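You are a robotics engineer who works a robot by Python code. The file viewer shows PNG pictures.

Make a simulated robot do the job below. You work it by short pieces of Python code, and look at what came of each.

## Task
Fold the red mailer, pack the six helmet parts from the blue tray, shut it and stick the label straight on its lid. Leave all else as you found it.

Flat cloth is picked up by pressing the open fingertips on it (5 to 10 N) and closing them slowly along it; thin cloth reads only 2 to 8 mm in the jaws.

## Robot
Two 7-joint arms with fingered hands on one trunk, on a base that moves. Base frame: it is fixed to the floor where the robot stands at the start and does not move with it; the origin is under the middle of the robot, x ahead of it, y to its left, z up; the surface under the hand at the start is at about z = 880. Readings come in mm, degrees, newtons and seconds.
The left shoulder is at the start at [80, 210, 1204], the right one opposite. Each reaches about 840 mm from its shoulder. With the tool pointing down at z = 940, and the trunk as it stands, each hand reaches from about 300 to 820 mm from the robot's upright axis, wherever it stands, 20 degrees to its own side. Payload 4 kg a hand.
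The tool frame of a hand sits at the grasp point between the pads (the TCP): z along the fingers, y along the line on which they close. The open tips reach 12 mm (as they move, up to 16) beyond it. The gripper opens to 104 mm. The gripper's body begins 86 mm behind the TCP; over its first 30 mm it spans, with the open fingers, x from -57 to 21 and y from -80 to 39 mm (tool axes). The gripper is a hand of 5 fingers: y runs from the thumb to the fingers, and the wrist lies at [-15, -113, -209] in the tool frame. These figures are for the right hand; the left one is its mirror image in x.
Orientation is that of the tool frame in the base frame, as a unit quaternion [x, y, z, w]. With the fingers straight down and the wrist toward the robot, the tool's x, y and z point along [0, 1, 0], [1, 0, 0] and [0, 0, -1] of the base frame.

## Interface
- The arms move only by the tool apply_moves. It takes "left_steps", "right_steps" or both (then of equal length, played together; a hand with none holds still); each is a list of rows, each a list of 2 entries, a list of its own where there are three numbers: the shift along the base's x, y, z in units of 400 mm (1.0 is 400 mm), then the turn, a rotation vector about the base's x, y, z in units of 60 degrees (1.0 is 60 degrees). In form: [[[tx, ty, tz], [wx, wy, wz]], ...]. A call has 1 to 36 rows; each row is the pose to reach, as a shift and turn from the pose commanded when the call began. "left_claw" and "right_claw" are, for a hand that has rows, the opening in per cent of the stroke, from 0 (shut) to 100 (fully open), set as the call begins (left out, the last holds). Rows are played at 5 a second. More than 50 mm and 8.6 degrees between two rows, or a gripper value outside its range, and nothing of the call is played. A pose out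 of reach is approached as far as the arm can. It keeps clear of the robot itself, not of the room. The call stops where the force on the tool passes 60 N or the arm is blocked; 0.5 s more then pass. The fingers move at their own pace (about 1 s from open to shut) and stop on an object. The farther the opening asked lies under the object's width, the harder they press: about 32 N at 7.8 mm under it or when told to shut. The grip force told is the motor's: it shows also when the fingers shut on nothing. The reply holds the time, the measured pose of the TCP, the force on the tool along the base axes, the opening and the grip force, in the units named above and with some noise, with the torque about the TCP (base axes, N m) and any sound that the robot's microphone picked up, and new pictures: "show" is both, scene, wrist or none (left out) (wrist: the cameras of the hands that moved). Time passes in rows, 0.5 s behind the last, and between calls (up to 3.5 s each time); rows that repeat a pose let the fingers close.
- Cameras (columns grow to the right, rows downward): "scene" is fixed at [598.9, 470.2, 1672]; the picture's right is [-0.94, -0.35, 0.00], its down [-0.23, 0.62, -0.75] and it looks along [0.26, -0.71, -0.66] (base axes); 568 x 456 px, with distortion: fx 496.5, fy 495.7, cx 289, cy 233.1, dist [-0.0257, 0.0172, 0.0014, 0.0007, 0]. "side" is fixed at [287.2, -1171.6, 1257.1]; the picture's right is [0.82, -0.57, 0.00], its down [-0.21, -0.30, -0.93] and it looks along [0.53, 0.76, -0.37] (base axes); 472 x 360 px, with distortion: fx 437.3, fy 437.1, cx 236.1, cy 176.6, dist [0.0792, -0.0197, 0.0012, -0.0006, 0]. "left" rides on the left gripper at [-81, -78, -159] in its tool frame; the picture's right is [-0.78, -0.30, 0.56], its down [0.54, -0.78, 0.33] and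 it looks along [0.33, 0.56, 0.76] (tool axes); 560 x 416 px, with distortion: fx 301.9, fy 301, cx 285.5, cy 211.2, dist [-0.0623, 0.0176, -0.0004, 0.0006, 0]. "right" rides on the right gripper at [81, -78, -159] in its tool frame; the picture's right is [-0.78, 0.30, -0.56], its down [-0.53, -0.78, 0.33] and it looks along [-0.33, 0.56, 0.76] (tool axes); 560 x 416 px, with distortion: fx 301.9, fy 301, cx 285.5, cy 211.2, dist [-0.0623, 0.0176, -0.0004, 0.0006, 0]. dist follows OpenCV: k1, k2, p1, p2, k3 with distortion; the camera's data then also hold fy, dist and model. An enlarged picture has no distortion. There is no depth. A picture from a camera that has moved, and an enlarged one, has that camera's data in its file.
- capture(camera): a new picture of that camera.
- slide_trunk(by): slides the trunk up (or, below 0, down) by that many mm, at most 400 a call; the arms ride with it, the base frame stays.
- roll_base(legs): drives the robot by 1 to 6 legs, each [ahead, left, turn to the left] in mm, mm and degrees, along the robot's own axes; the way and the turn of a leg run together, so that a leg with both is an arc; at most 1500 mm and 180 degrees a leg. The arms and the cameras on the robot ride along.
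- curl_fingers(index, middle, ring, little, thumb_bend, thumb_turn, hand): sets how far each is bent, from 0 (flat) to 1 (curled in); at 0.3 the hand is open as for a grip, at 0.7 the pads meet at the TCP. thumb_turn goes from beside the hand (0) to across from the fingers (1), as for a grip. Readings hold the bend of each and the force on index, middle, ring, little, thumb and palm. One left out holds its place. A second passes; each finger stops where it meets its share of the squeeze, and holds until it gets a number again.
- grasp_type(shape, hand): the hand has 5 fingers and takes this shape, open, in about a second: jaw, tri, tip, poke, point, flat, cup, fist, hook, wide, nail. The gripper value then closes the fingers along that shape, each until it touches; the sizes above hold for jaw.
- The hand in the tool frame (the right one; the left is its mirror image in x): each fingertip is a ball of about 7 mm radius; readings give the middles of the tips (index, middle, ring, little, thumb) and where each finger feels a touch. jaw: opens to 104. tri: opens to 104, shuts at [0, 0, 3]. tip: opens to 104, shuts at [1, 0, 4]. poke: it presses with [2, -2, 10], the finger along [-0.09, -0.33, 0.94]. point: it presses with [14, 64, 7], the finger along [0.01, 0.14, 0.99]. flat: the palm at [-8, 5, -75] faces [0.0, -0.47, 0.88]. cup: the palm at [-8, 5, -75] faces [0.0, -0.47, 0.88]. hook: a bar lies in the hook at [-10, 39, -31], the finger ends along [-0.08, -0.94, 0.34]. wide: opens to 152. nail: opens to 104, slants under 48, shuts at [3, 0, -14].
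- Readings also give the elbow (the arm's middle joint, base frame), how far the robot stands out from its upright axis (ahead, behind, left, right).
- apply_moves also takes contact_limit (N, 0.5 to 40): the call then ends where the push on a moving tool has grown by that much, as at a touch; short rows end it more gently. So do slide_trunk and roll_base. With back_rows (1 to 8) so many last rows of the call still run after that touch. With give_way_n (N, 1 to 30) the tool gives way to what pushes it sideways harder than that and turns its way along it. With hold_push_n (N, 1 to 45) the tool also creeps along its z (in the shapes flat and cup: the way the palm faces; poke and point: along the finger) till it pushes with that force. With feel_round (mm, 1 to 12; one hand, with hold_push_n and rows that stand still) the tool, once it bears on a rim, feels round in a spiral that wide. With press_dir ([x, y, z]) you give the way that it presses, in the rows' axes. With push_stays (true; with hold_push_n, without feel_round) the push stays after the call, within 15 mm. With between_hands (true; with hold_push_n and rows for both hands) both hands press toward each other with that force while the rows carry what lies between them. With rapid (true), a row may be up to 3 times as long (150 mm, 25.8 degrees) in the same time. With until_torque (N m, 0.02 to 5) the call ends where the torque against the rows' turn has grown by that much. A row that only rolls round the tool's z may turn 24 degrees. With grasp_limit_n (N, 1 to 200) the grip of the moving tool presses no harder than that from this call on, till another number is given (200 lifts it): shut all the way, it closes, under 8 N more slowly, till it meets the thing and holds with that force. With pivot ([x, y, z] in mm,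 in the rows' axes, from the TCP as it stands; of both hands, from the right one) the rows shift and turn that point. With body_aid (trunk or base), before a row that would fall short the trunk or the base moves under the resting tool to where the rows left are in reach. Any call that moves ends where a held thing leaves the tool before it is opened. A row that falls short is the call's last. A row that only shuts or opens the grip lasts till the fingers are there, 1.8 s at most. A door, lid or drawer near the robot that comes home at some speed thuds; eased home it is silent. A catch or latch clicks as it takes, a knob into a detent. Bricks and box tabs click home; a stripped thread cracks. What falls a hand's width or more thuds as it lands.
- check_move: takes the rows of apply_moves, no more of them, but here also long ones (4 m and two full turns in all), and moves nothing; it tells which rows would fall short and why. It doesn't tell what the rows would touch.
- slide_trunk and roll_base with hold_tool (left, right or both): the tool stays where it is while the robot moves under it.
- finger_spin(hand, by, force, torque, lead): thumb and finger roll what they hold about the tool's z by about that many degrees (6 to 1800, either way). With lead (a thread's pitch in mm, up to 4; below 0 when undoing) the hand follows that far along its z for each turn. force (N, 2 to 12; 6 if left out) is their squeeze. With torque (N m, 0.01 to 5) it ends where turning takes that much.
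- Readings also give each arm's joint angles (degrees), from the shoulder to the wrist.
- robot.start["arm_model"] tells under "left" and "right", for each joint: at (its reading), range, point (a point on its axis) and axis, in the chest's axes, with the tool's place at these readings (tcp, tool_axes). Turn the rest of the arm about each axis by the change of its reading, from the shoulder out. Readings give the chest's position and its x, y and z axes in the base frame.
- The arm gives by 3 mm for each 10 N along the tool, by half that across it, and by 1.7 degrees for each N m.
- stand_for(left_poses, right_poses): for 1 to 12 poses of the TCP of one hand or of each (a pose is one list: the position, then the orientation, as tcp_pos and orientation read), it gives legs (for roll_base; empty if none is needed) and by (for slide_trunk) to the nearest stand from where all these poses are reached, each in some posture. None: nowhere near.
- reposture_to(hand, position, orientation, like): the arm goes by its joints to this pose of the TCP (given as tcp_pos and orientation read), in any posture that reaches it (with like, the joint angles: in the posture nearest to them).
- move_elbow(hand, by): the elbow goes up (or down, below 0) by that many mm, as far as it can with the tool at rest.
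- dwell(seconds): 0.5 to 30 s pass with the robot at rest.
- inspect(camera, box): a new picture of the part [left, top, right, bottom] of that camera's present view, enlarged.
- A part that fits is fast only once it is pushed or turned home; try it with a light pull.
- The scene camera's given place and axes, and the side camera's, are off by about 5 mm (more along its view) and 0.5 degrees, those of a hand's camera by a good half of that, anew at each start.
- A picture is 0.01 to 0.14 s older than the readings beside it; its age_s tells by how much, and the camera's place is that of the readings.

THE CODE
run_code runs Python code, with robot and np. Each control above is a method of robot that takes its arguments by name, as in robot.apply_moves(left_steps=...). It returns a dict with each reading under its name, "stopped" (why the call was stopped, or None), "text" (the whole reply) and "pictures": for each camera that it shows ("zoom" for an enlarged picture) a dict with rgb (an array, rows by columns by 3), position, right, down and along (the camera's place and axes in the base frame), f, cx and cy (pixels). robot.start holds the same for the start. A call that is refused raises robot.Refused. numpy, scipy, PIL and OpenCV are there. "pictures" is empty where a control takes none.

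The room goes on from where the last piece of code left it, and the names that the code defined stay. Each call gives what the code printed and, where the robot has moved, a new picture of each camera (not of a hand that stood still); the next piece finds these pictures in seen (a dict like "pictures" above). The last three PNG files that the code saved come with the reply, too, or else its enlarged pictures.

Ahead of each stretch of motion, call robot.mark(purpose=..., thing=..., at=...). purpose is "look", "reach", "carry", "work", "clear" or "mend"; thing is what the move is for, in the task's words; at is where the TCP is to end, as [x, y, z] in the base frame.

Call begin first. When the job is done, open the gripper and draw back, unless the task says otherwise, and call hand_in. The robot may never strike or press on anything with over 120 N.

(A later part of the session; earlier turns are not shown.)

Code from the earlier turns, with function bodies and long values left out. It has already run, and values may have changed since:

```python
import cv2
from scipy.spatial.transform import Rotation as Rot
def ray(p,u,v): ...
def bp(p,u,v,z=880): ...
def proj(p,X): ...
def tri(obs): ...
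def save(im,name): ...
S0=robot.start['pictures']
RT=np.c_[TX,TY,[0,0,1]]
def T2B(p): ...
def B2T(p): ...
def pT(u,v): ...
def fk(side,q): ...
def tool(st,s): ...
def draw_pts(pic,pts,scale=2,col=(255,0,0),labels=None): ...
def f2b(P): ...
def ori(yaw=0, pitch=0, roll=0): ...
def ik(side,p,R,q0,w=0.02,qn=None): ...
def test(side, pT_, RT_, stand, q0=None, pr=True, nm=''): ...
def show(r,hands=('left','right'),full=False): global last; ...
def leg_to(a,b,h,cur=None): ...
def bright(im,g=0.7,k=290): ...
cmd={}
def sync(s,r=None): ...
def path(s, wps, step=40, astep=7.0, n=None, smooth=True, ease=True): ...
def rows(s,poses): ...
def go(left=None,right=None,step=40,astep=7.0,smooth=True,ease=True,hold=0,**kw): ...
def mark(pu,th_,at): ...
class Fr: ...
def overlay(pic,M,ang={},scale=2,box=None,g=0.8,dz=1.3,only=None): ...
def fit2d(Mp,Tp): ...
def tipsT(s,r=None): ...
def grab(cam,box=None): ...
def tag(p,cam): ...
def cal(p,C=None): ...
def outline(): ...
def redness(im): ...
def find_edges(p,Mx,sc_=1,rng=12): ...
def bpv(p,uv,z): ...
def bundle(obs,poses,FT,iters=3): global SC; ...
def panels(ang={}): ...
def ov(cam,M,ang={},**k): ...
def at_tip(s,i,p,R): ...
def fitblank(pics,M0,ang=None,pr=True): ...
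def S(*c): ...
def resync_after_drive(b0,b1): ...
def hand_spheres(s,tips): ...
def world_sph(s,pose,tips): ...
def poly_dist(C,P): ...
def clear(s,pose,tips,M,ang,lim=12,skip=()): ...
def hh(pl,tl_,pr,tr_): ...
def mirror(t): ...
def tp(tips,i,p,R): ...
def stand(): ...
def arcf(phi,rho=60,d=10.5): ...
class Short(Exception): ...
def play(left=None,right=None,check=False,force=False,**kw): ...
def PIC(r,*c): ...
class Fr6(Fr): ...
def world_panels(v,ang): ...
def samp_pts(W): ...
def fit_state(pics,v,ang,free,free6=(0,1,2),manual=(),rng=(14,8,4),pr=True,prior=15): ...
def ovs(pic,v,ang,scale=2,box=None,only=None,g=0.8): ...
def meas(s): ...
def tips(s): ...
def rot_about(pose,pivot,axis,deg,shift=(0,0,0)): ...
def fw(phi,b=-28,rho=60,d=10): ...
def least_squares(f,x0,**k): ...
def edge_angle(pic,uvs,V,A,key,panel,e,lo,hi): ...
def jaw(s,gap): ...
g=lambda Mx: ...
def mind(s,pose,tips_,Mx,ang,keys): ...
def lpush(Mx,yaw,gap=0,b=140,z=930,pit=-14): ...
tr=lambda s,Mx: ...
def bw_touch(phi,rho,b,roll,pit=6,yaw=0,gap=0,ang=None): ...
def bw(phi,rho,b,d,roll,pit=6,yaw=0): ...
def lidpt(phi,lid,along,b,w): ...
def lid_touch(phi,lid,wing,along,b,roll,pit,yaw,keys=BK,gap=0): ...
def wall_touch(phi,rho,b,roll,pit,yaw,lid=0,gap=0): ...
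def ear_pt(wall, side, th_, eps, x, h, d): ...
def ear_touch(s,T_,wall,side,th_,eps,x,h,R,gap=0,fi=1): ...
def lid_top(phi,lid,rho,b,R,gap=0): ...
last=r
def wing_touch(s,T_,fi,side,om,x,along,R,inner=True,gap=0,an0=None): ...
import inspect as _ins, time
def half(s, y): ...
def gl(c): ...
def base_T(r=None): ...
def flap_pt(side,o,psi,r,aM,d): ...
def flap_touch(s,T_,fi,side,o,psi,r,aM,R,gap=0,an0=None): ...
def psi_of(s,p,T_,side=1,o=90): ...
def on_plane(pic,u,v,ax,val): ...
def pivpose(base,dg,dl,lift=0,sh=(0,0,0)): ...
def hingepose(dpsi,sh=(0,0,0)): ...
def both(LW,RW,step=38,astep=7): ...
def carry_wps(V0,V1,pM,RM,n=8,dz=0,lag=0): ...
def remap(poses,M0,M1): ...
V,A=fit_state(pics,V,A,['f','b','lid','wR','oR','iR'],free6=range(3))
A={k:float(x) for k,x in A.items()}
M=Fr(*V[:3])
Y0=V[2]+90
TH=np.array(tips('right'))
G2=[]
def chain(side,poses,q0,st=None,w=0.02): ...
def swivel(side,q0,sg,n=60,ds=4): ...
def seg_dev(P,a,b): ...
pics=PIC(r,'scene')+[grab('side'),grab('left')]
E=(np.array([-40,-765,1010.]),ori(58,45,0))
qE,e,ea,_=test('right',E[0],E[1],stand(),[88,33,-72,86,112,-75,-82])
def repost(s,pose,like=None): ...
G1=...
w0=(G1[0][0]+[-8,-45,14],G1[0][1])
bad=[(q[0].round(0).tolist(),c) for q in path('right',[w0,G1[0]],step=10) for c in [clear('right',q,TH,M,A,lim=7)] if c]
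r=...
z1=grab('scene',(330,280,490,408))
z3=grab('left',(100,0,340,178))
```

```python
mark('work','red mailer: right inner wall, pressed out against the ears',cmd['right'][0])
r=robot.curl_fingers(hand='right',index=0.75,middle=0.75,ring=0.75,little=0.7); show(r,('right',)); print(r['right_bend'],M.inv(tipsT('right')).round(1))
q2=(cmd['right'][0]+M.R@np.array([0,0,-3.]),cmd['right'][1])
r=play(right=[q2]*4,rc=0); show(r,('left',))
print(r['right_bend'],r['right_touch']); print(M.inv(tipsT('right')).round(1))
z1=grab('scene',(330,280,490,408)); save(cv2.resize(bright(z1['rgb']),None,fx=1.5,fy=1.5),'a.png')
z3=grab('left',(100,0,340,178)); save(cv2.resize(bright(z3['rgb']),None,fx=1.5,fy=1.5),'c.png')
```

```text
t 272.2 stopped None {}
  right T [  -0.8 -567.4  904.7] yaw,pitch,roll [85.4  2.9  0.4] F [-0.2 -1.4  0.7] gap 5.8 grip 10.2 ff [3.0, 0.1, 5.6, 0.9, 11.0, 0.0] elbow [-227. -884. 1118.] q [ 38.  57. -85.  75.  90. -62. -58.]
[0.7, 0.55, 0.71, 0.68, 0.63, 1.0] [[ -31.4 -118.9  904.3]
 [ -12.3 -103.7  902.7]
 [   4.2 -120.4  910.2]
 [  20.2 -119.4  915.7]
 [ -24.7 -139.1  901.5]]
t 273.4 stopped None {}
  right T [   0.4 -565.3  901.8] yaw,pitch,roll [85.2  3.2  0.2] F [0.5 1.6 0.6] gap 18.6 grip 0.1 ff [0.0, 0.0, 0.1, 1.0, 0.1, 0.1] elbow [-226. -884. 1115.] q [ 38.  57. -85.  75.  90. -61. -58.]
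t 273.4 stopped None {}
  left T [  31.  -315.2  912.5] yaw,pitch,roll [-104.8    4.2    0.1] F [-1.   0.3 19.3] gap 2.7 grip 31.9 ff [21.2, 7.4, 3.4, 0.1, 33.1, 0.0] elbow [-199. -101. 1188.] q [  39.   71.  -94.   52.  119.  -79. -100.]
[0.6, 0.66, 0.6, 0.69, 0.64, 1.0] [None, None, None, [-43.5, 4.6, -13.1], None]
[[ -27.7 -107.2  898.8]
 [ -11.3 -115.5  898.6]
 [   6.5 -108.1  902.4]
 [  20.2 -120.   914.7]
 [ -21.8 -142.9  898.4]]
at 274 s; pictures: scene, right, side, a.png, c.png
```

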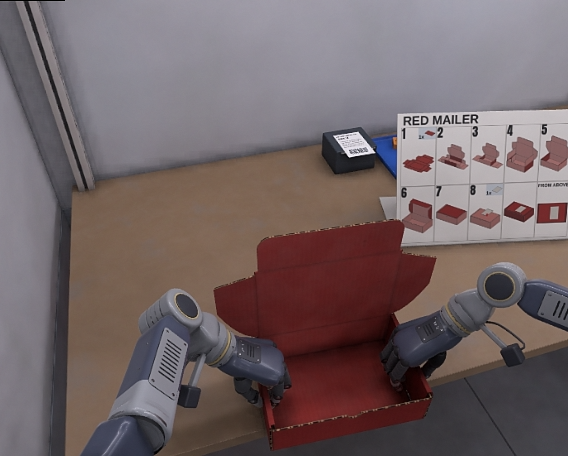

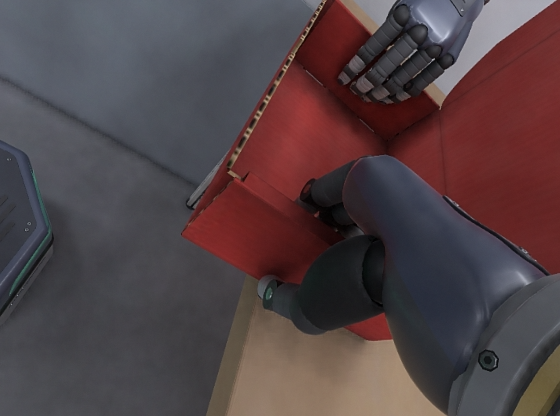

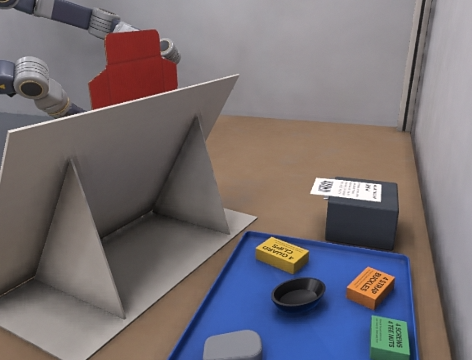

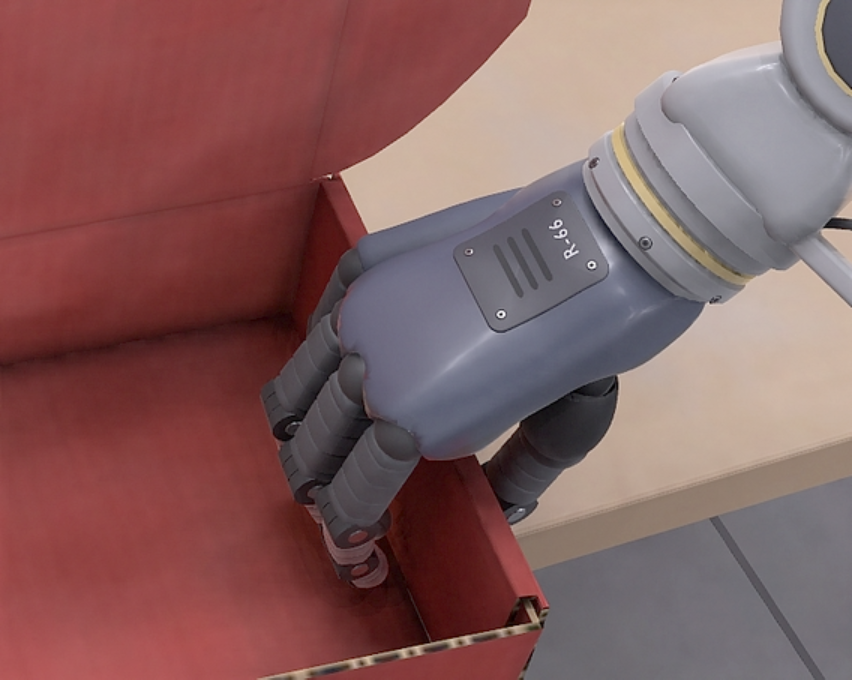

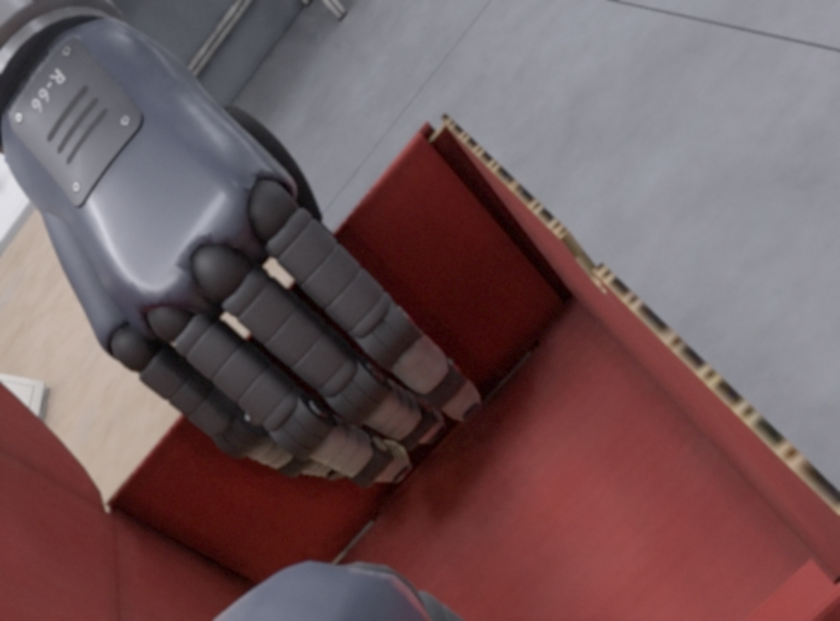

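```python
pm=M.inv(meas('right')[0]); print(pm)
q=(cmd['right'][0]+M.R@np.array([-4,0,1.]),ori(Y0,3,21)); print(clear('right',(M(pm+[-4,0,1]),q[1]),jaw('right',10),M,{**A,'oR':90,'iR':180},lim=14,skip=('efR','ebR','iR','oR')))
mark('work','red mailer: right inner wall, pressed down into its slots',q[0])
r=go(right=[q],step=8,astep=4,hold=1,grasp_limit_n=12); show(r,('left',))
print(M.inv(tipsT('right')).round(1), r['right_touch'])
z3=grab('left',(100,0,340,178)); save(cv2.resize(bright(z3['rgb']),None,fx=1.5,fy=1.5),'c.png')
```

```text
[ -22.3 -128.2  901.8]
['base-ringT 2', 'base-midT 4', 'base-litT 9', 'wR-flange 10', 'sR-palm -3', 'sR-lit 3', 'sR-idx 9', 'table-ringT 5']
t 275.8 stopped None {'heard': 'click, click'}
  right T [  -4.8 -566.2  903.7] yaw,pitch,roll [85.2  3.1 20.6] F [ 1.2 -2.3  0.9] gap 10.1 grip 12.1 ff [0.6, 5.9, 0.0, 0.1, 8.4, 0.5] elbow [-189. -844. 1129.] q [ 26.  60. -79.  53. 105. -77. -60.]
  !! heard: click, click
t 275.8 stopped None {'heard': 'click, click'}
  left T [  30.9 -315.5  912.4] yaw,pitch,roll [-104.8    4.2    0.1] F [ 0.3  2.3 19.1] gap 2.7 grip 32.1 ff [20.6, 7.6, 4.0, 0.1, 33.2, 0.0] elbow [-199. -101. 1188.] q [  39.   71.  -94.   52.  119.  -79. -100.]
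[[ -32.3 -118.3  903.7]
 [ -19.7 -118.9  897.3]
 [  -0.9 -114.9  895.6]
 [  16.9 -118.9  900.6]
 [ -28.8 -140.5  900.7]] [[4.6, 4.2, 1.0], [-10.6, 5.1, 4.0], None, None, [0.0, -3.4, 3.6]]
at 276 s; pictures: scene, right, side, c.png
```

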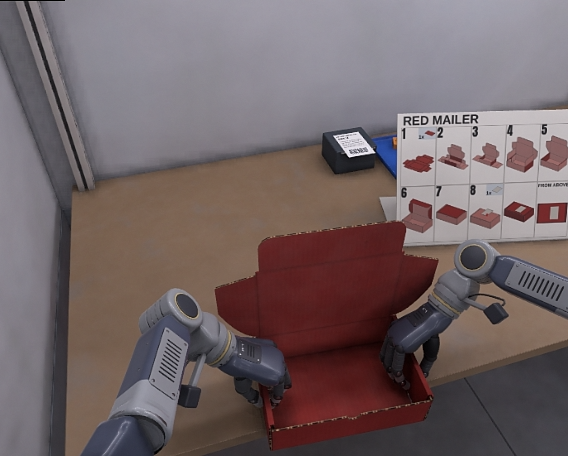

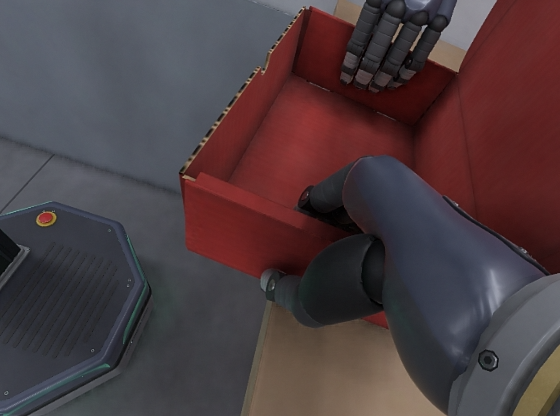

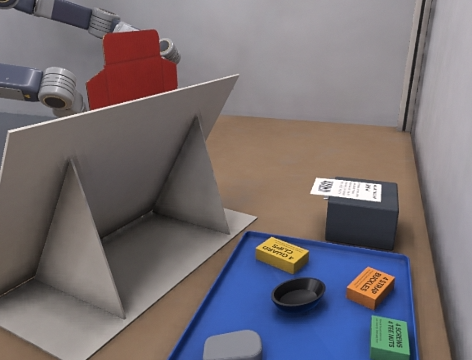

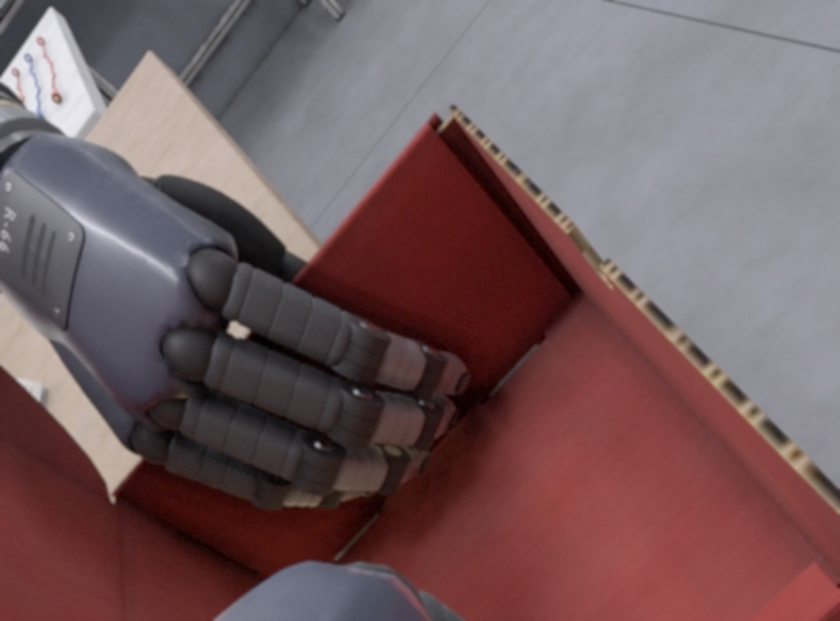

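```python
pl=grab('left'); pr_=grab('right'); pd=grab('side')
for nm,p_ in (('scene',grab('scene')),('side',pd)): print(nm,B2T(p_['position']).round(0))
save(cv2.resize(bright(pl['rgb']),None,fx=2,fy=2),'a.png'); save(cv2.resize(bright(pr_['rgb']),None,fx=2,fy=2),'b.png')
print(S0.keys() if isinstance(S0,dict) else type(S0), robot.start['pictures'].keys())
st=robot.start['pictures']; save(np.hstack([bright(st['left']['rgb']),bright(st['right']['rgb'])]),'c.png')
```

```text
scene [-398. -219. 1672.]
side [  712. -1467.  1257.]
dict_keys(['scene', 'right', 'left', 'side']) dict_keys(['scene', 'right', 'left', 'side'])
at 276 s; pictures: a.png, b.png, c.png
```

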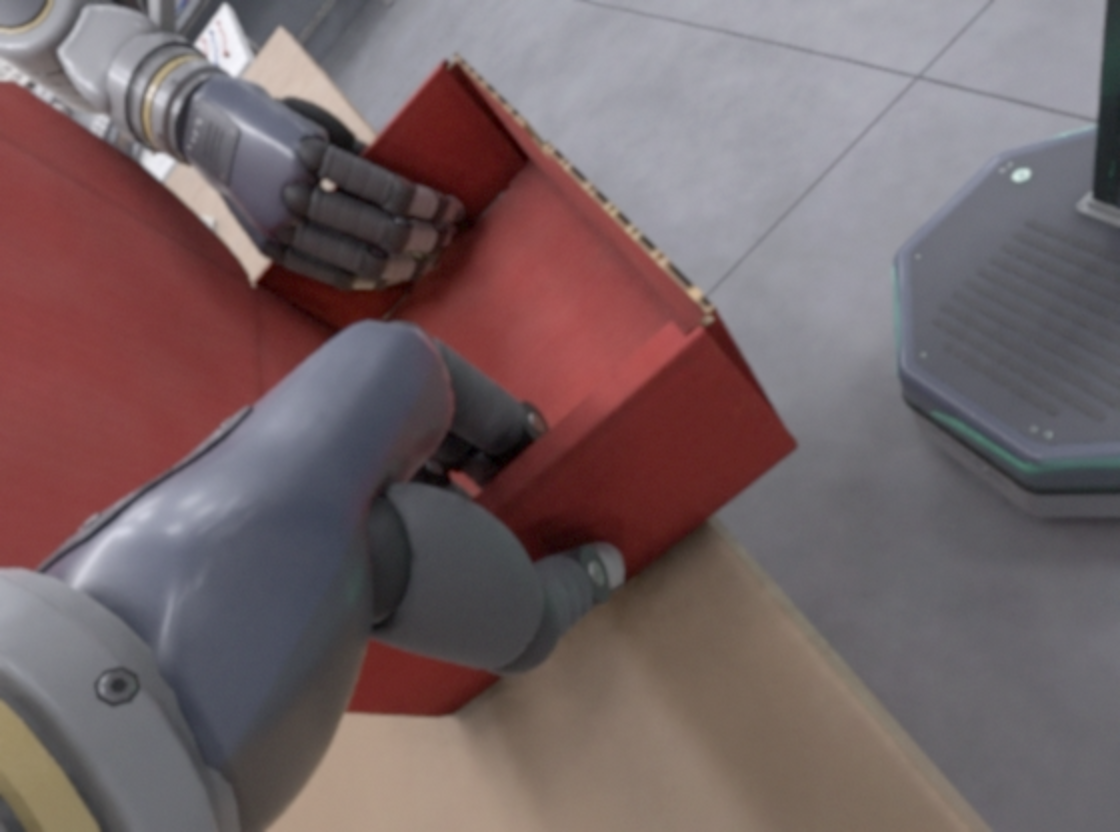

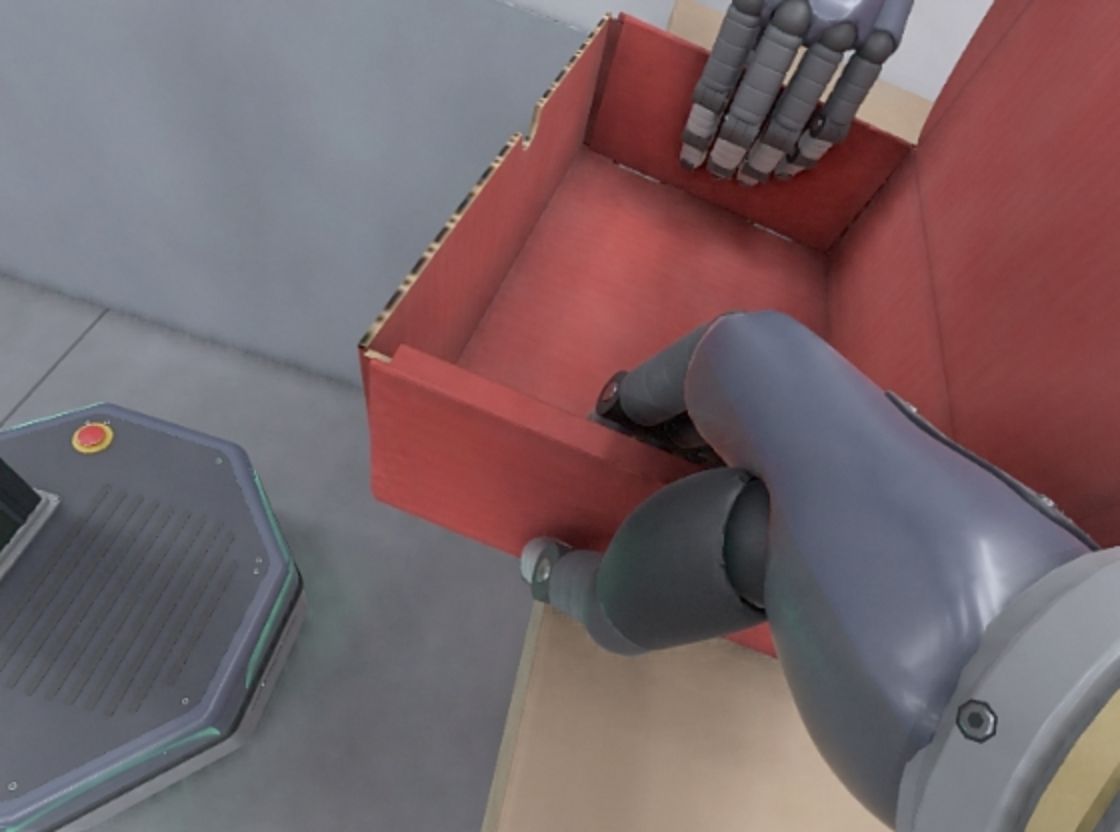

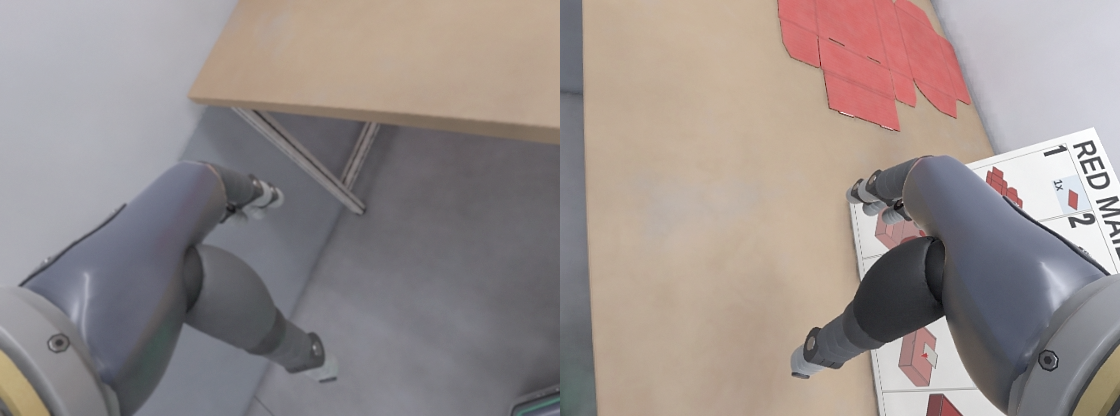

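```python
bT=base_T(); print(bT)
for z in (100,150,200,250):
    f_=lambda p,u,v:(B2T(bp(cal(p),u/2,v/2,z)).ravel()[:2]-bT[:2]).round(0)
    print(z,'collar R',f_(pl,1082,207),'col R',f_(pl,1097,197),'collar L',f_(pr_,57,497),'col L',f_(pr_,42,497),'oct',f_(pl,900,258),f_(pl,905,362),f_(pr_,245,450),f_(pr_,297,575),f_(pr_,225,730))
# ray along the column's front edge in the left picture
q=cal(pl); o=B2T(q['position']); 
for u,v in ((1097,197),(1103,100),(1110,5)):
    d=B2T(q['position']+ray(q,u/2,v/2))-o; t=((bT[1]-60)-o[1])/d[1]; print((o+t*d-[bT[0],bT[1],0]).round(0))
for tgt in ([757,-1000,905],[585,-1090,905]):
    Rq=Rot.from_matrix(RT@ori(0,30,0)).as_quat(); s_=robot.stand_for(right_poses=[list(map(float,np.r_[T2B(np.array(tgt,float)).ravel(),Rq]))]); print(s_['text'])
```

```text
[-490.8 -503.5    0. ]
100 collar R [-165. -153.] col R [-188. -148.] collar L [-153.  134.] col L [-172.  128.] oct [  34. -320.] [ 182. -172.] [ 59. 302.] [229. 126.] [ 229. -102.]
150 collar R [-133. -130.] col R [-155. -125.] collar L [-122.  120.] col L [-139.  114.] oct [  57. -288.] [ 197. -148.] [ 79. 279.] [240. 112.] [ 241. -104.]
200 collar R [-100. -107.] col R [-121. -102.] collar L [-90. 105.] col L [-107.   99.] oct [  79. -256.] [ 211. -123.] [100. 256.] [252.  98.] [ 252. -106.]
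250 collar R [-68. -83.] col R [-87. -79.] collar L [-59.  91.] col L [-75.  85.] oct [ 101. -224.] [226. -99.] [120. 233.] [264.  84.] [ 264. -109.]
[-60. -60. 291.]
[-56. -60. 449.]
[-55. -60. 561.]
legs: [[525.0, -225.0, 0.0]]
by: -100.0
legs: [[375.0, -225.0, 0.0]]
by: -100.0
at 276 s; pictures: scene, side
```

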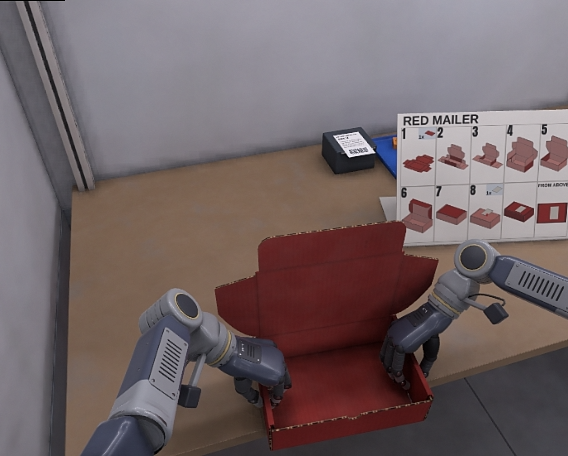

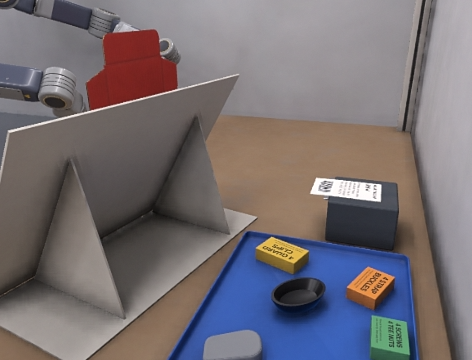

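```python
za=grab('scene',(370,95,450,159)); zb=grab('side',(200,55,280,116)); zc=grab('side',(0,105,80,166)); zd=grab('scene',(365,185,445,249)); ze=grab('side',(190,190,270,251))
im=np.vstack([np.hstack([cv2.resize(bright(z_['rgb']),(560,440)) for z_ in (za,zd)])])
save(im,'a.png'); save(np.hstack([cv2.resize(bright(z_['rgb']),(472,360)) for z_ in (zb,zc,ze)]),'b.png')
print(za['rgb'].shape,zb['rgb'].shape)
save(np.hstack([S0['scene']['rgb'][:360],S0['side']['rgb']]),'c.png')
```

```text
(453, 568, 3) (357, 472, 3)
at 276 s; pictures: a.png, b.png, c.png
```

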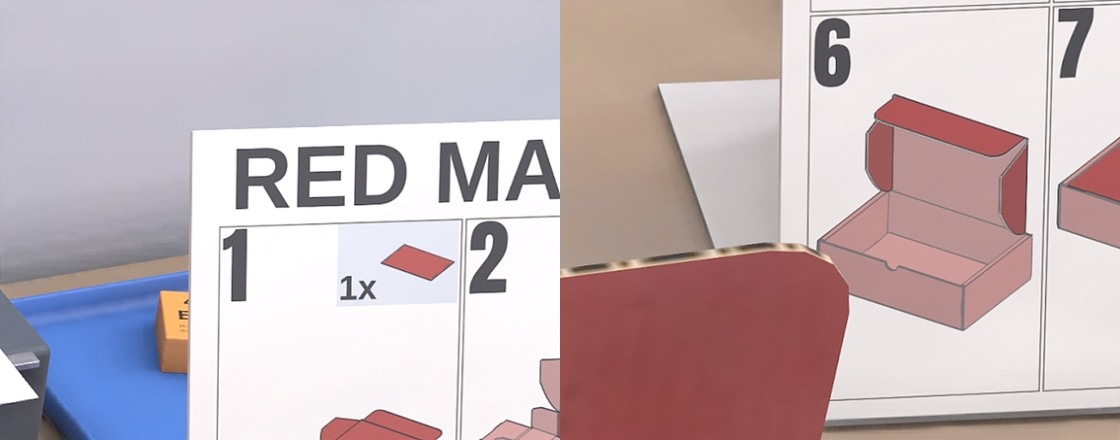

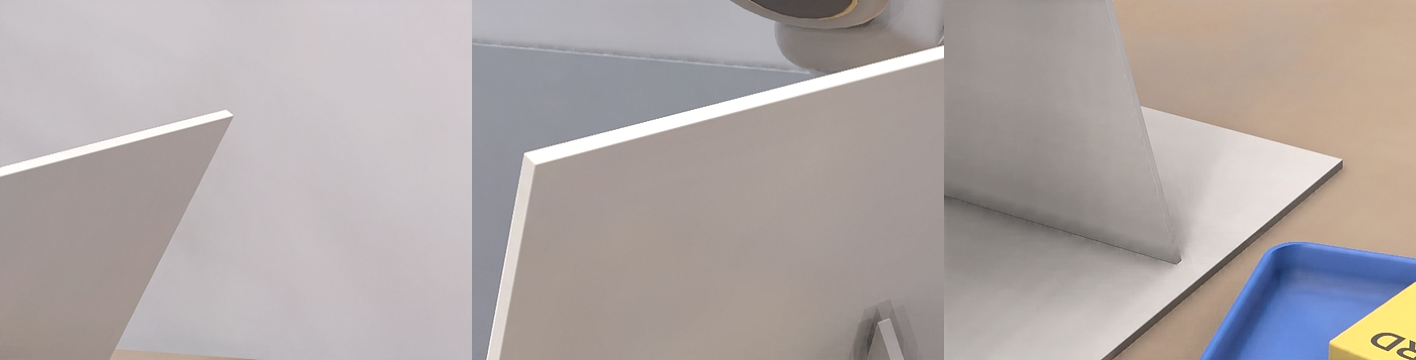

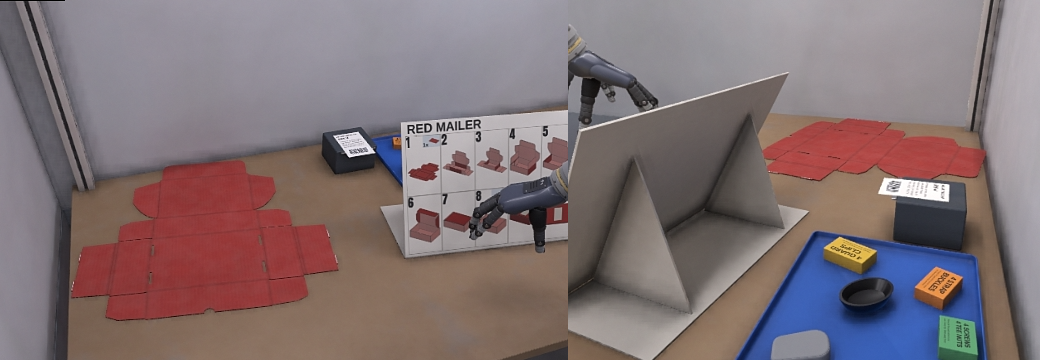

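```python
X,res_=tri([(cal(za),191*568/560,130*453/440),(cal(zb),226,110*357/360)]); BTL=B2T(X).ravel(); print('top-left',BTL.round(1),res_)
BTR=B2T(bp(cal(zc),526-472,153*357/360,BTL[2])).ravel(); print('top-right',BTR.round(1),np.linalg.norm(BTL-BTR))
X,res_=tri([(cal(zd),(658-560)*568/560,85*453/440),(cal(ze),1342-944,160*357/360)]); BBL=B2T(X).ravel(); print('plate back-left',BBL.round(1),res_)
print('plate by z',B2T(bp(cal(zd),(658-560)*568/560,85*453/440,884)).round(1),B2T(bp(cal(ze),1342-944,160*357/360,884)).round(1))
s0=cal({**S0['scene'],'cam':'scene'}); d0=cal({**S0['side'],'cam':'side'})
print('orig top-left',B2T(bp(s0,400.5,123,BTL[2])).round(1),B2T(bp(d0,787-568,72.5,BTL[2])).round(1),'orig top-right',B2T(bp(d0,579-568,128.5,BTL[2])).round(1),'orig plate',B2T(bp(d0,808-568,210.5,884)).round(1),B2T(bp(s0,380,206,884)).round(1))
print('board heading',np.degrees(np.arctan2(-(BTL-BTR)[0],(BTL-BTR)[1])))
```

```text
top-left [ 481.8 -742.2 1146. ] [0.7 0.7]
top-right [  382.4 -1148.   1146. ] 417.7694511602209
plate back-left [ 523.5 -752.6  882.8] [0.4 0.4]
plate by z [ 521.5 -751.8  884. ] [ 524.3 -754.2  884. ]
orig top-left [ 440.7 -729.9 1146. ] [ 444.6 -735.2 1146. ] orig top-right [  379.3 -1141.1  1146. ] orig plate [ 484.1 -737.7  884. ] [ 486.8 -738.7  884. ]
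board heading -13.770957287258117
at 276 s; pictures: none, as the robot has not moved
```

```python
pl0=pics[2]; print(pl0['cam'])
im=cv2.resize(bright(pl0['rgb'])[:170,:260],None,fx=4,fy=4,interpolation=cv2.INTER_CUBIC); im=np.ascontiguousarray(im)
def poly(im,pic,P,sc,col,off=(0,0)):
    u=(proj(cal(pic),T2B(np.array(P,float)))-off)*sc; cv2.polylines(im,[u.astype(np.int32)],True,col,1)
for b_ in (-1200,-1400,-1600,-1680): poly(im,pl0,[[0,b_,880],[830,b_,880]],4,(0,255,255))
for a_ in (0,200,400,600): poly(im,pl0,[[a_,-900,880],[a_,-1680,880]],4,(255,255,0))
save(im,'a.png')
pd=grab('side'); f_=lambda u,v,z:B2T(bp(cal(pd),u,v,z)).ravel().round(0)
print('tray rim',f_(247,231,897),f_(168,358,897),f_(408,256,897),f_(414,358,897))
```

```text
left
tray rim [ 527. -835.  897.] [  526. -1134.   897.] [ 783. -834.  897.] [  780. -1050.   897.]
at 276 s; pictures: a.png
```

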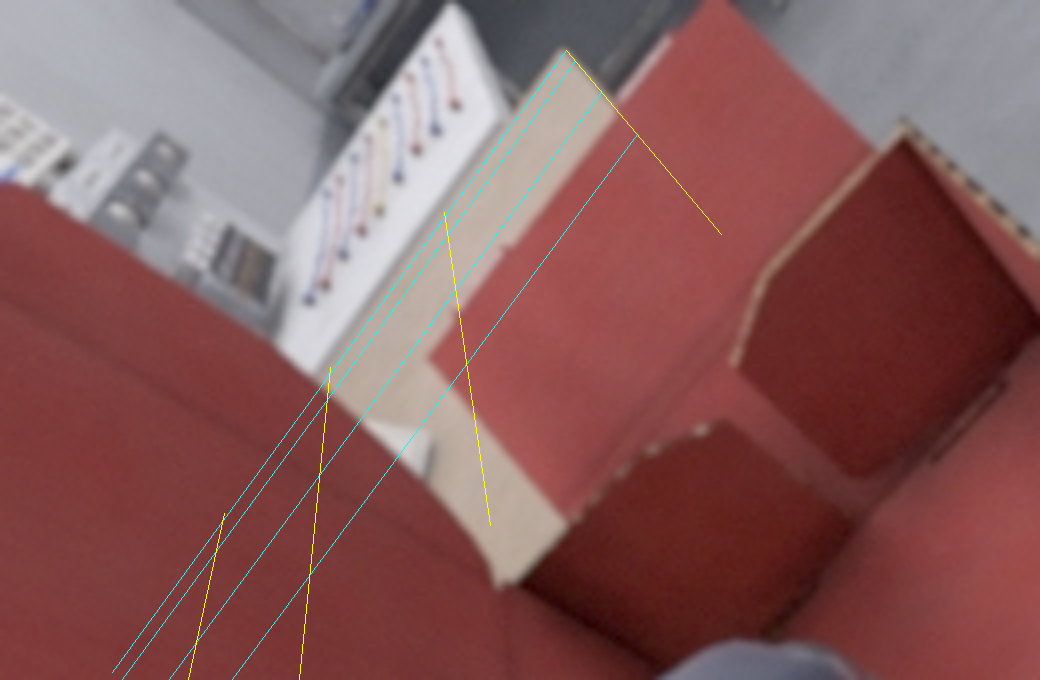

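```python
def rebase(poses,s_from,s_to):
    F0=Fr(*s_from[:3]);F1=Fr(*s_to[:3]); return [(F1(F0.inv(np.array(p,float)))+[0,0,s_to[3]-s_from[3]],F1.R@F0.R.T@R_) for p,R_ in poses]
def chk(side,poses,pre=(),st=None,n=330):
    ps=list(pre)+(rebase(poses,st,stand()) if st is not None else list(poses))
    c=robot.check_move(**{side+'_steps':rows(side,ps)}); return c['text'].split('\n')[0][:n]
uB=(BTL-BTR)/np.linalg.norm(BTL-BTR); nB=np.array([uB[1],-uB[0],0]); dB=-nB*np.sin(np.radians(28.6))-np.array([0,0,1])*np.cos(np.radians(28.6))
gB=(BTL+BTR)/2+60*uB+24*dB+2*nB-[0,0,1]; print(gB.round(0))
RX=[(M([-22,-128,950]),ori(Y0,4,12)),(M([-35,-150,1005]),ori(Y0-10,6,2))]
for zc in (1284,1340,1400):
  for pit in (-15,0):
    SB=(-60,-690,18,zc); Rg=ori(-13.8,pit,0)
    park=[(np.array([300,-900,1215.]),ori(-5,10,0))]
    seq=park+[(gB+[0,0,70],Rg),(gB,Rg),(gB+[-60,-120,4],Rg),(gB+[-130,-445,4],ori(-20,pit,0)),(gB+[-130,-445,70],ori(-20,pit,0))]
    print(zc,pit,chk('right',seq,RX,SB))
    ch=chain('right',rebase(RX,stand(),SB)+seq,last['right_joint angles'],SB); print('   ',[c[0].round(0).tolist() for c in ch[4::2]])
```

```text
[ 437. -885. 1124.]
1284 -15 right hand would fall short: row 3 (row 3: the arm would meet the robot's body; short by 105.0 mm and 28.0 degrees; another posture of the arm reaches the last pose; with body_aid the robot looks for a place from which the rows are in reach)
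    [[75.0, 87.0, -72.0, 110.0, 73.0, -99.0, 62.0], [107.0, 75.0, -41.0, 61.0, 57.0, -101.0, -24.0]]
1284 0 right hand would fall short: row 3 (row 3: the arm would meet the robot's body; short by 105.0 mm and 28.0 degrees; another posture of the arm reaches the last pose; with body_aid the robot looks for a place from which the rows are in reach)
    [[80.0, 86.0, -75.0, 123.0, 60.0, -93.0, 70.0], [107.0, 63.0, -24.0, 73.0, 50.0, -99.0, -29.0]]
1340 -15 right hand would fall short: row 3, 4 (row 3: the arm would meet the robot's body; short by 116.0 mm and 34.0 degrees; another posture of the arm reaches the last pose; with body_aid the robot looks for a place from which the rows are in reach)
    [[74.0, 68.0, -71.0, 112.0, 55.0, -104.0, 57.0], [107.0, 67.0, -40.0, 63.0, 52.0, -97.0, -26.0]]
1340 0 right hand would fall short: row 3, 4 (row 3: the arm would meet the robot's body; short by 116.0 mm and 34.0 degrees; another posture of the arm reaches the last pose; with body_aid the robot looks for a place from which the rows are in reach)
    [[80.0, 65.0, -78.0, 124.0, 40.0, -97.0, 61.0], [107.0, 55.0, -24.0, 74.0, 47.0, -94.0, -33.0]]
1400 -15 right hand would fall short: row 3, 4 (row 3: the arm would meet the robot's body; short by 107.0 mm and 34.0 degrees; another posture of the arm reaches the last pose; with body_aid the robot looks for a place from which the rows are in reach)
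    [[75.0, 52.0, -72.0, 111.0, 39.0, -103.0, 48.0], [107.0, 60.0, -40.0, 62.0, 48.0, -92.0, -29.0]]
1400 0 right hand would fall short: row 3, 4, 6, 7, 8 (row 3: the arm would meet the robot's body; short by 107.0 mm and 34.0 degrees; another posture of the arm reaches the last pose; with body_aid the robot looks for a place from which the rows are in reach)
    [[84.0, 45.0, -83.0, 122.0, 21.0, -94.0, 49.0], [107.0, 48.0, -24.0, 73.0, 44.0, -88.0, -38.0]]
at 276 s; pictures: scene, side
```

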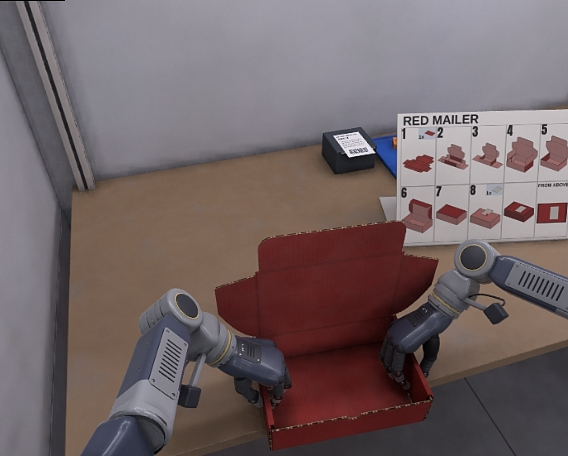

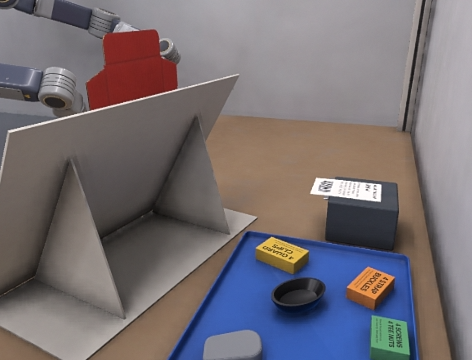

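```python
SB=(-60,-690,12,1283)
for pit in (-15,-8):
    Rg=ori(-13.8,pit,0)
    seq=[(gB+[0,0,75],Rg),(gB,Rg),(gB+[-60,-120,4],Rg),(gB+[-130,-445,4],ori(-18,pit,0)),(gB+[-130,-445,70],ori(-18,pit,0))]
    parkR=rebase(seq[:1],SB,stand())[0]; print(parkR[0].round(0))
    RX2=RX+[(np.array([5,-690,1110.]),ori(25,0,0))]
    print(pit,chk('right',seq,RX2,SB))
    ch=chain('right',rebase(RX2,stand(),SB)+seq,last['right_joint angles'],SB); print('   ',[(c[0].round(0).tolist(),c[3][3].round(0).tolist()) for c in ch[4::2]])
for tgt,yaw in (([595,-870,905],0),([757,-1000,905],-10),([740,-1150,905],-20),([585,-1090,905],-15),([430,-470,930],45)):
    print(tgt,chk('right',[(np.array([430,-900,1020.]),ori(0,15,0)),(np.array(tgt,float),ori(yaw,22 if tgt[0]>700 else 5,0))],RX2,SB))
```

```text
[ -45. -797. 1197.]
-15 every row is in reach
    [([63.0, 83.0, -69.0, 106.0, 69.0, -102.0, 61.0], [231.0, -1122.0, 1243.0]), ([105.0, 82.0, -59.0, 62.0, 75.0, -93.0, -18.0], [24.0, -1173.0, 1233.0])]
[ -45. -797. 1197.]
-8 every row is in reach
    [([65.0, 81.0, -69.0, 112.0, 62.0, -101.0, 64.0], [223.0, -1125.0, 1232.0]), ([107.0, 75.0, -49.0, 68.0, 68.0, -92.0, -20.0], [19.0, -1163.0, 1194.0])]
[595, -870, 905] every row is in reach
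[757, -1000, 905] every row is in reach
[740, -1150, 905] every row is in reach
[585, -1090, 905] every row is in reach
[430, -470, 930] every row is in reach
at 276 s; pictures: scene, side
```

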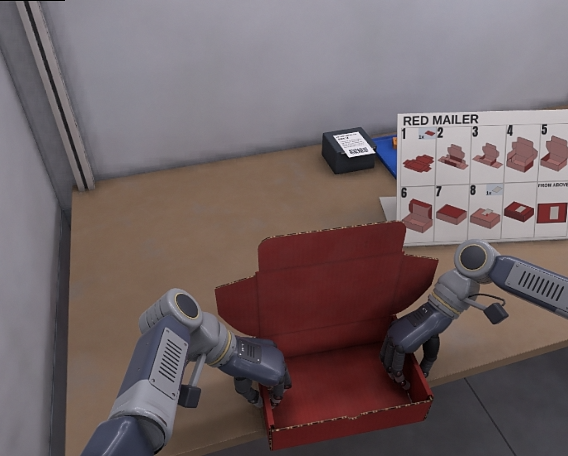

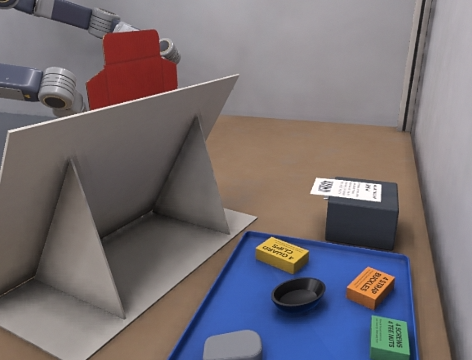

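```python
A.update(oR=90,iR=180,efR=90,ebR=90,f=86)
Rg=ori(-13.8,-12,0); preB=(gB+[0,0,78],Rg); parkR=rebase([preB],SB,stand())[0]
pm,Rm=meas('left'); cmd['left']=(pm-[0,0,0.3*19.5],Rm)
RW=[(cmd['right'][0]+[0,0,45],ori(Y0,4,14)),(M([-34,-140,1000]),ori(Y0-8,6,4)),(np.array([0,-690,1110.]),ori(25,0,0)),parkR]
pr_=[cmd['right']]+path('right',RW,32,7); n=len(pr_)
l0=(pm+[0,0,4.5],Rm); l1=(pm+[0,42,4.5],Rm)
pl_=path('left',[l0],n=4)+[l0]*3; c0=cmd['left']; cmd['left']=l0; pl_+=path('left',[l1],n=7); cmd['left']=c0; pl_+=[l1]*(n-len(pl_))
print([(q[0].round(0).tolist(),c) for q in pr_ for c in [clear('right',q,jaw('right',50),M,A,lim=6)] if c])
mark('clear','red mailer: folded side wall',parkR[0])
r=play(left=pl_,right=pr_,rc=52,grasp_limit_n=200)
pics=PIC(r,'scene','left','right')+[grab('side')]
V0=V.copy(); V0[1]+=42
V,A=fit_state(pics,V0,A,['f','b','lid','wR','wL','tuck'],free6=range(3),rng=(18,10,5)); A={k:float(x) for k,x in A.items()}; M=Fr(*V[:3])
save(ovs(pics[0],V,A,scale=3,box=(170,190,490,456)),'a.png')
```

```text
[([-5.0, -566.0, 903.0], ['base-ringT 1', 'base-midT 3', 'ebR-palm 2', 'oR-palm -2', 'sR-palm -2', 'sR-lit 3', 'iR-palm -2', 'iR-lit 3', 'table-ringT 4'])]
  off left [-1.6  1.9 -2.8] ang 0.6
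t 281.8 stopped None {}
  left T [  29.4 -271.6  914.1] yaw,pitch,roll [-104.5    4.    -0.4] F [0.  0.7 2.2] gap 2.2 grip 31.5 ff [20.0, 5.8, 2.6, 0.0, 29.1, 0.1] elbow [-210.  -89. 1190.] q [  42.   72.  -94.   49.  120.  -82. -104.]
  right T [ -45.4 -795.9 1199.2] yaw,pitch,roll [-25.6 -11.9   0.1] F [-0.2 -0.2 -0.1] gap 54.1 grip 0.0 ff [0.1, 0.1, 0.0, 0.1, 0.0, 0.0] elbow [-306. -990. 1330.] q [  66.  100.  -66.  105.   83. -100.   64.]
pose [  24.6 -395.    -4.8    0.5    0.     0. ] {'f': 92.7, 'efL': 90.5, 'efR': 90.0, 'b': 81.7, 'lid': 10.2, 'wL': -2.9, 'tuck': 0.7, 'ebL': 85.0, 'wR': 1.3, 'ebR': 90.0, 'oL': 90.0, 'iL': 180.0, 'oR': 90.0, 'iR': 180.0} [111, 88, 0, 67] med 0.55
at 282 s; pictures: scene, right, left, side, a.png
```

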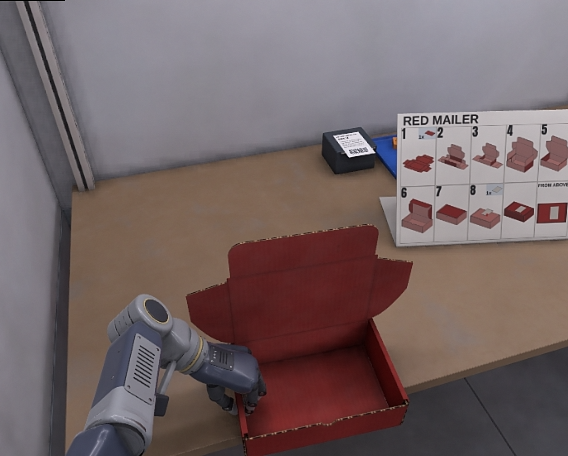

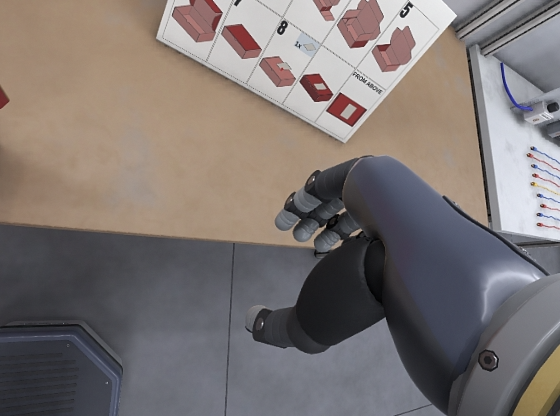

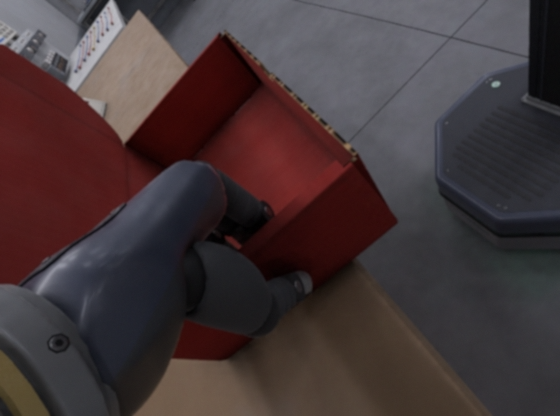

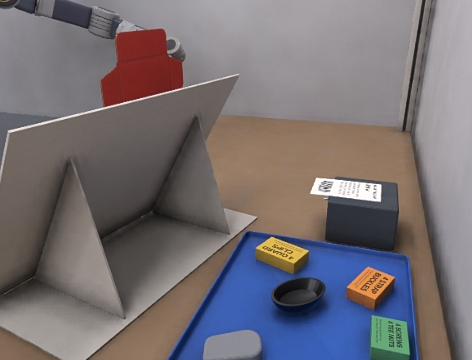

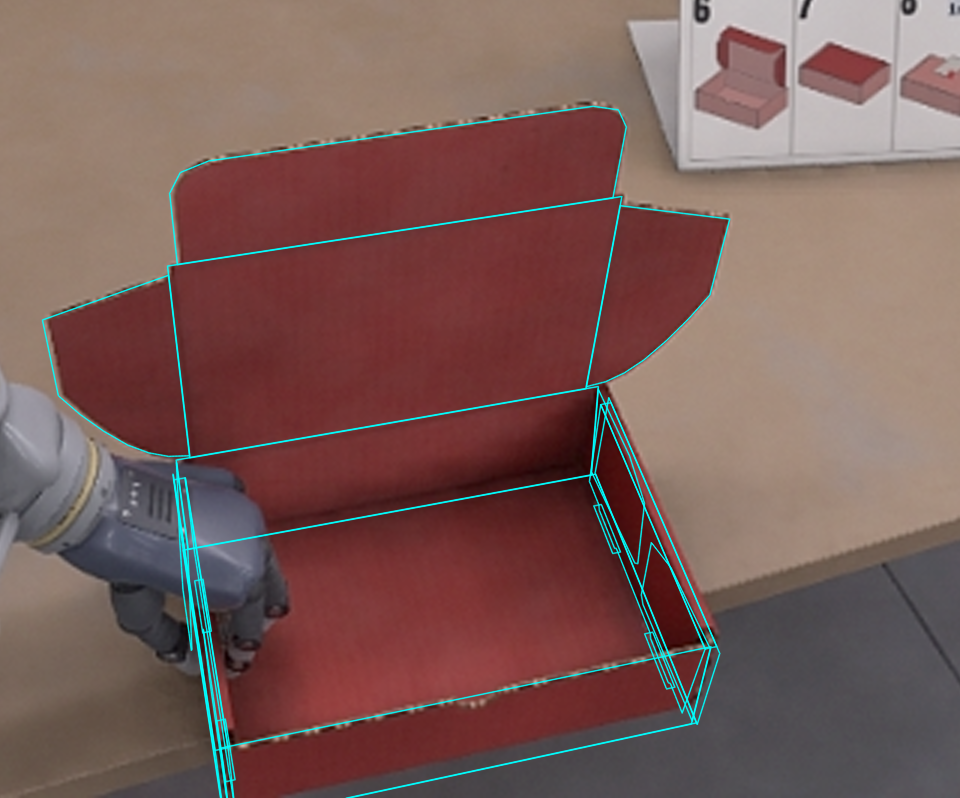

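```python
A.update(f=86,b=90,lid=1.5,wL=-6); V,A=fit_state(pics,[33,-396,-4.8,0.5,0,0],A,['lid'],free6=range(3),rng=(8,4)); M=Fr(*V[:3])
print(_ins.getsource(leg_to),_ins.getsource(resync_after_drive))
b0=base_T(); lg=leg_to(*SB[:3]); print(lg)
endL=rebase([meas('left')],stand(),SB)[0]
mark('carry','red mailer: to its packing place',endL[0])
s0_=stand(); r=robot.roll_base(legs=[[float(x) for x in np.ravel(lg)]]); show(r); s1_=stand(); print(s1_)
resync_after_drive(b0,base_T()); print(cmd['left'][0],cmd['right'][0])
c=rebase([(np.r_[V[:2],0],np.eye(3))],s0_,s1_)[0][0]; V0=np.array([c[0],c[1],V[2]+s1_[2]-s0_[2],0.5,0,0])
pics=[grab('scene'),grab('left'),grab('right'),grab('side')]
V,A=fit_state(pics,V0,A,['lid','wR','wL','tuck'],free6=range(3),rng=(18,10,5)); A={k:float(x) for k,x in A.items()}; M=Fr(*V[:3])
save(ovs(pics[0],V,A,scale=2),'a.png'); save(ovs(pics[3],V,A,scale=2),'b.png'); save(cv2.resize(bright(pics[2]['rgb']),None,fx=2,fy=2),'c.png')
```

```text
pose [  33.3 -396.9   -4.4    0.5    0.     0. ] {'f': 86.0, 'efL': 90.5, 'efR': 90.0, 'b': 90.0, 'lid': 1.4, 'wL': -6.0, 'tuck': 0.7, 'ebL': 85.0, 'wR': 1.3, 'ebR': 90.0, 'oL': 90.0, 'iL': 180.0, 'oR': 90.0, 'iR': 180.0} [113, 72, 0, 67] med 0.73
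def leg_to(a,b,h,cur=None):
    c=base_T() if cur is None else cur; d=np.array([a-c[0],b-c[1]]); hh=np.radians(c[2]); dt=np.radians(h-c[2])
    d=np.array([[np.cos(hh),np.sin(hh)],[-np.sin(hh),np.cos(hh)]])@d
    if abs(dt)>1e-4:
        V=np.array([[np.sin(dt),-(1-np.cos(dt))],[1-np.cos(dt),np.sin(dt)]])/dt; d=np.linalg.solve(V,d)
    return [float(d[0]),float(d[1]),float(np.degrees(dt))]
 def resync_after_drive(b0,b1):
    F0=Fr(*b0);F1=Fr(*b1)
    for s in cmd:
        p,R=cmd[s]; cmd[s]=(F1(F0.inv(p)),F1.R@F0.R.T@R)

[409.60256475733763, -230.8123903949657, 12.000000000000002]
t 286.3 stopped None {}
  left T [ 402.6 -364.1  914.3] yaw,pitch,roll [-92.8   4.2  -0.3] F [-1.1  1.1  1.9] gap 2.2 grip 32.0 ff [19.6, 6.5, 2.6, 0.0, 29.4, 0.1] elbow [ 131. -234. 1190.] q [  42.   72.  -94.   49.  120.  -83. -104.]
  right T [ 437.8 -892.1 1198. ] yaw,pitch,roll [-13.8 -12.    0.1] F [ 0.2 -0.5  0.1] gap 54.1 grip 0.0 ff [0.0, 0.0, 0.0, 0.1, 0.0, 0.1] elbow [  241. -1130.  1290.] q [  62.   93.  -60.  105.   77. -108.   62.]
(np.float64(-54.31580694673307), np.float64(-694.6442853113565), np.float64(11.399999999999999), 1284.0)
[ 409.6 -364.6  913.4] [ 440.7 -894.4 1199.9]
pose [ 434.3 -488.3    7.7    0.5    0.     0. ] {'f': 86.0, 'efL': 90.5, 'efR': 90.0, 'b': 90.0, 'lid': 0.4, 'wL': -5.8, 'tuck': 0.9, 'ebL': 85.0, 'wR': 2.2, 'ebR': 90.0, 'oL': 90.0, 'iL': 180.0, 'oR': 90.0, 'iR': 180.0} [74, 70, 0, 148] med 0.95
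at 286 s; pictures: scene, right, left, side, a.png, b.png, c.png
```

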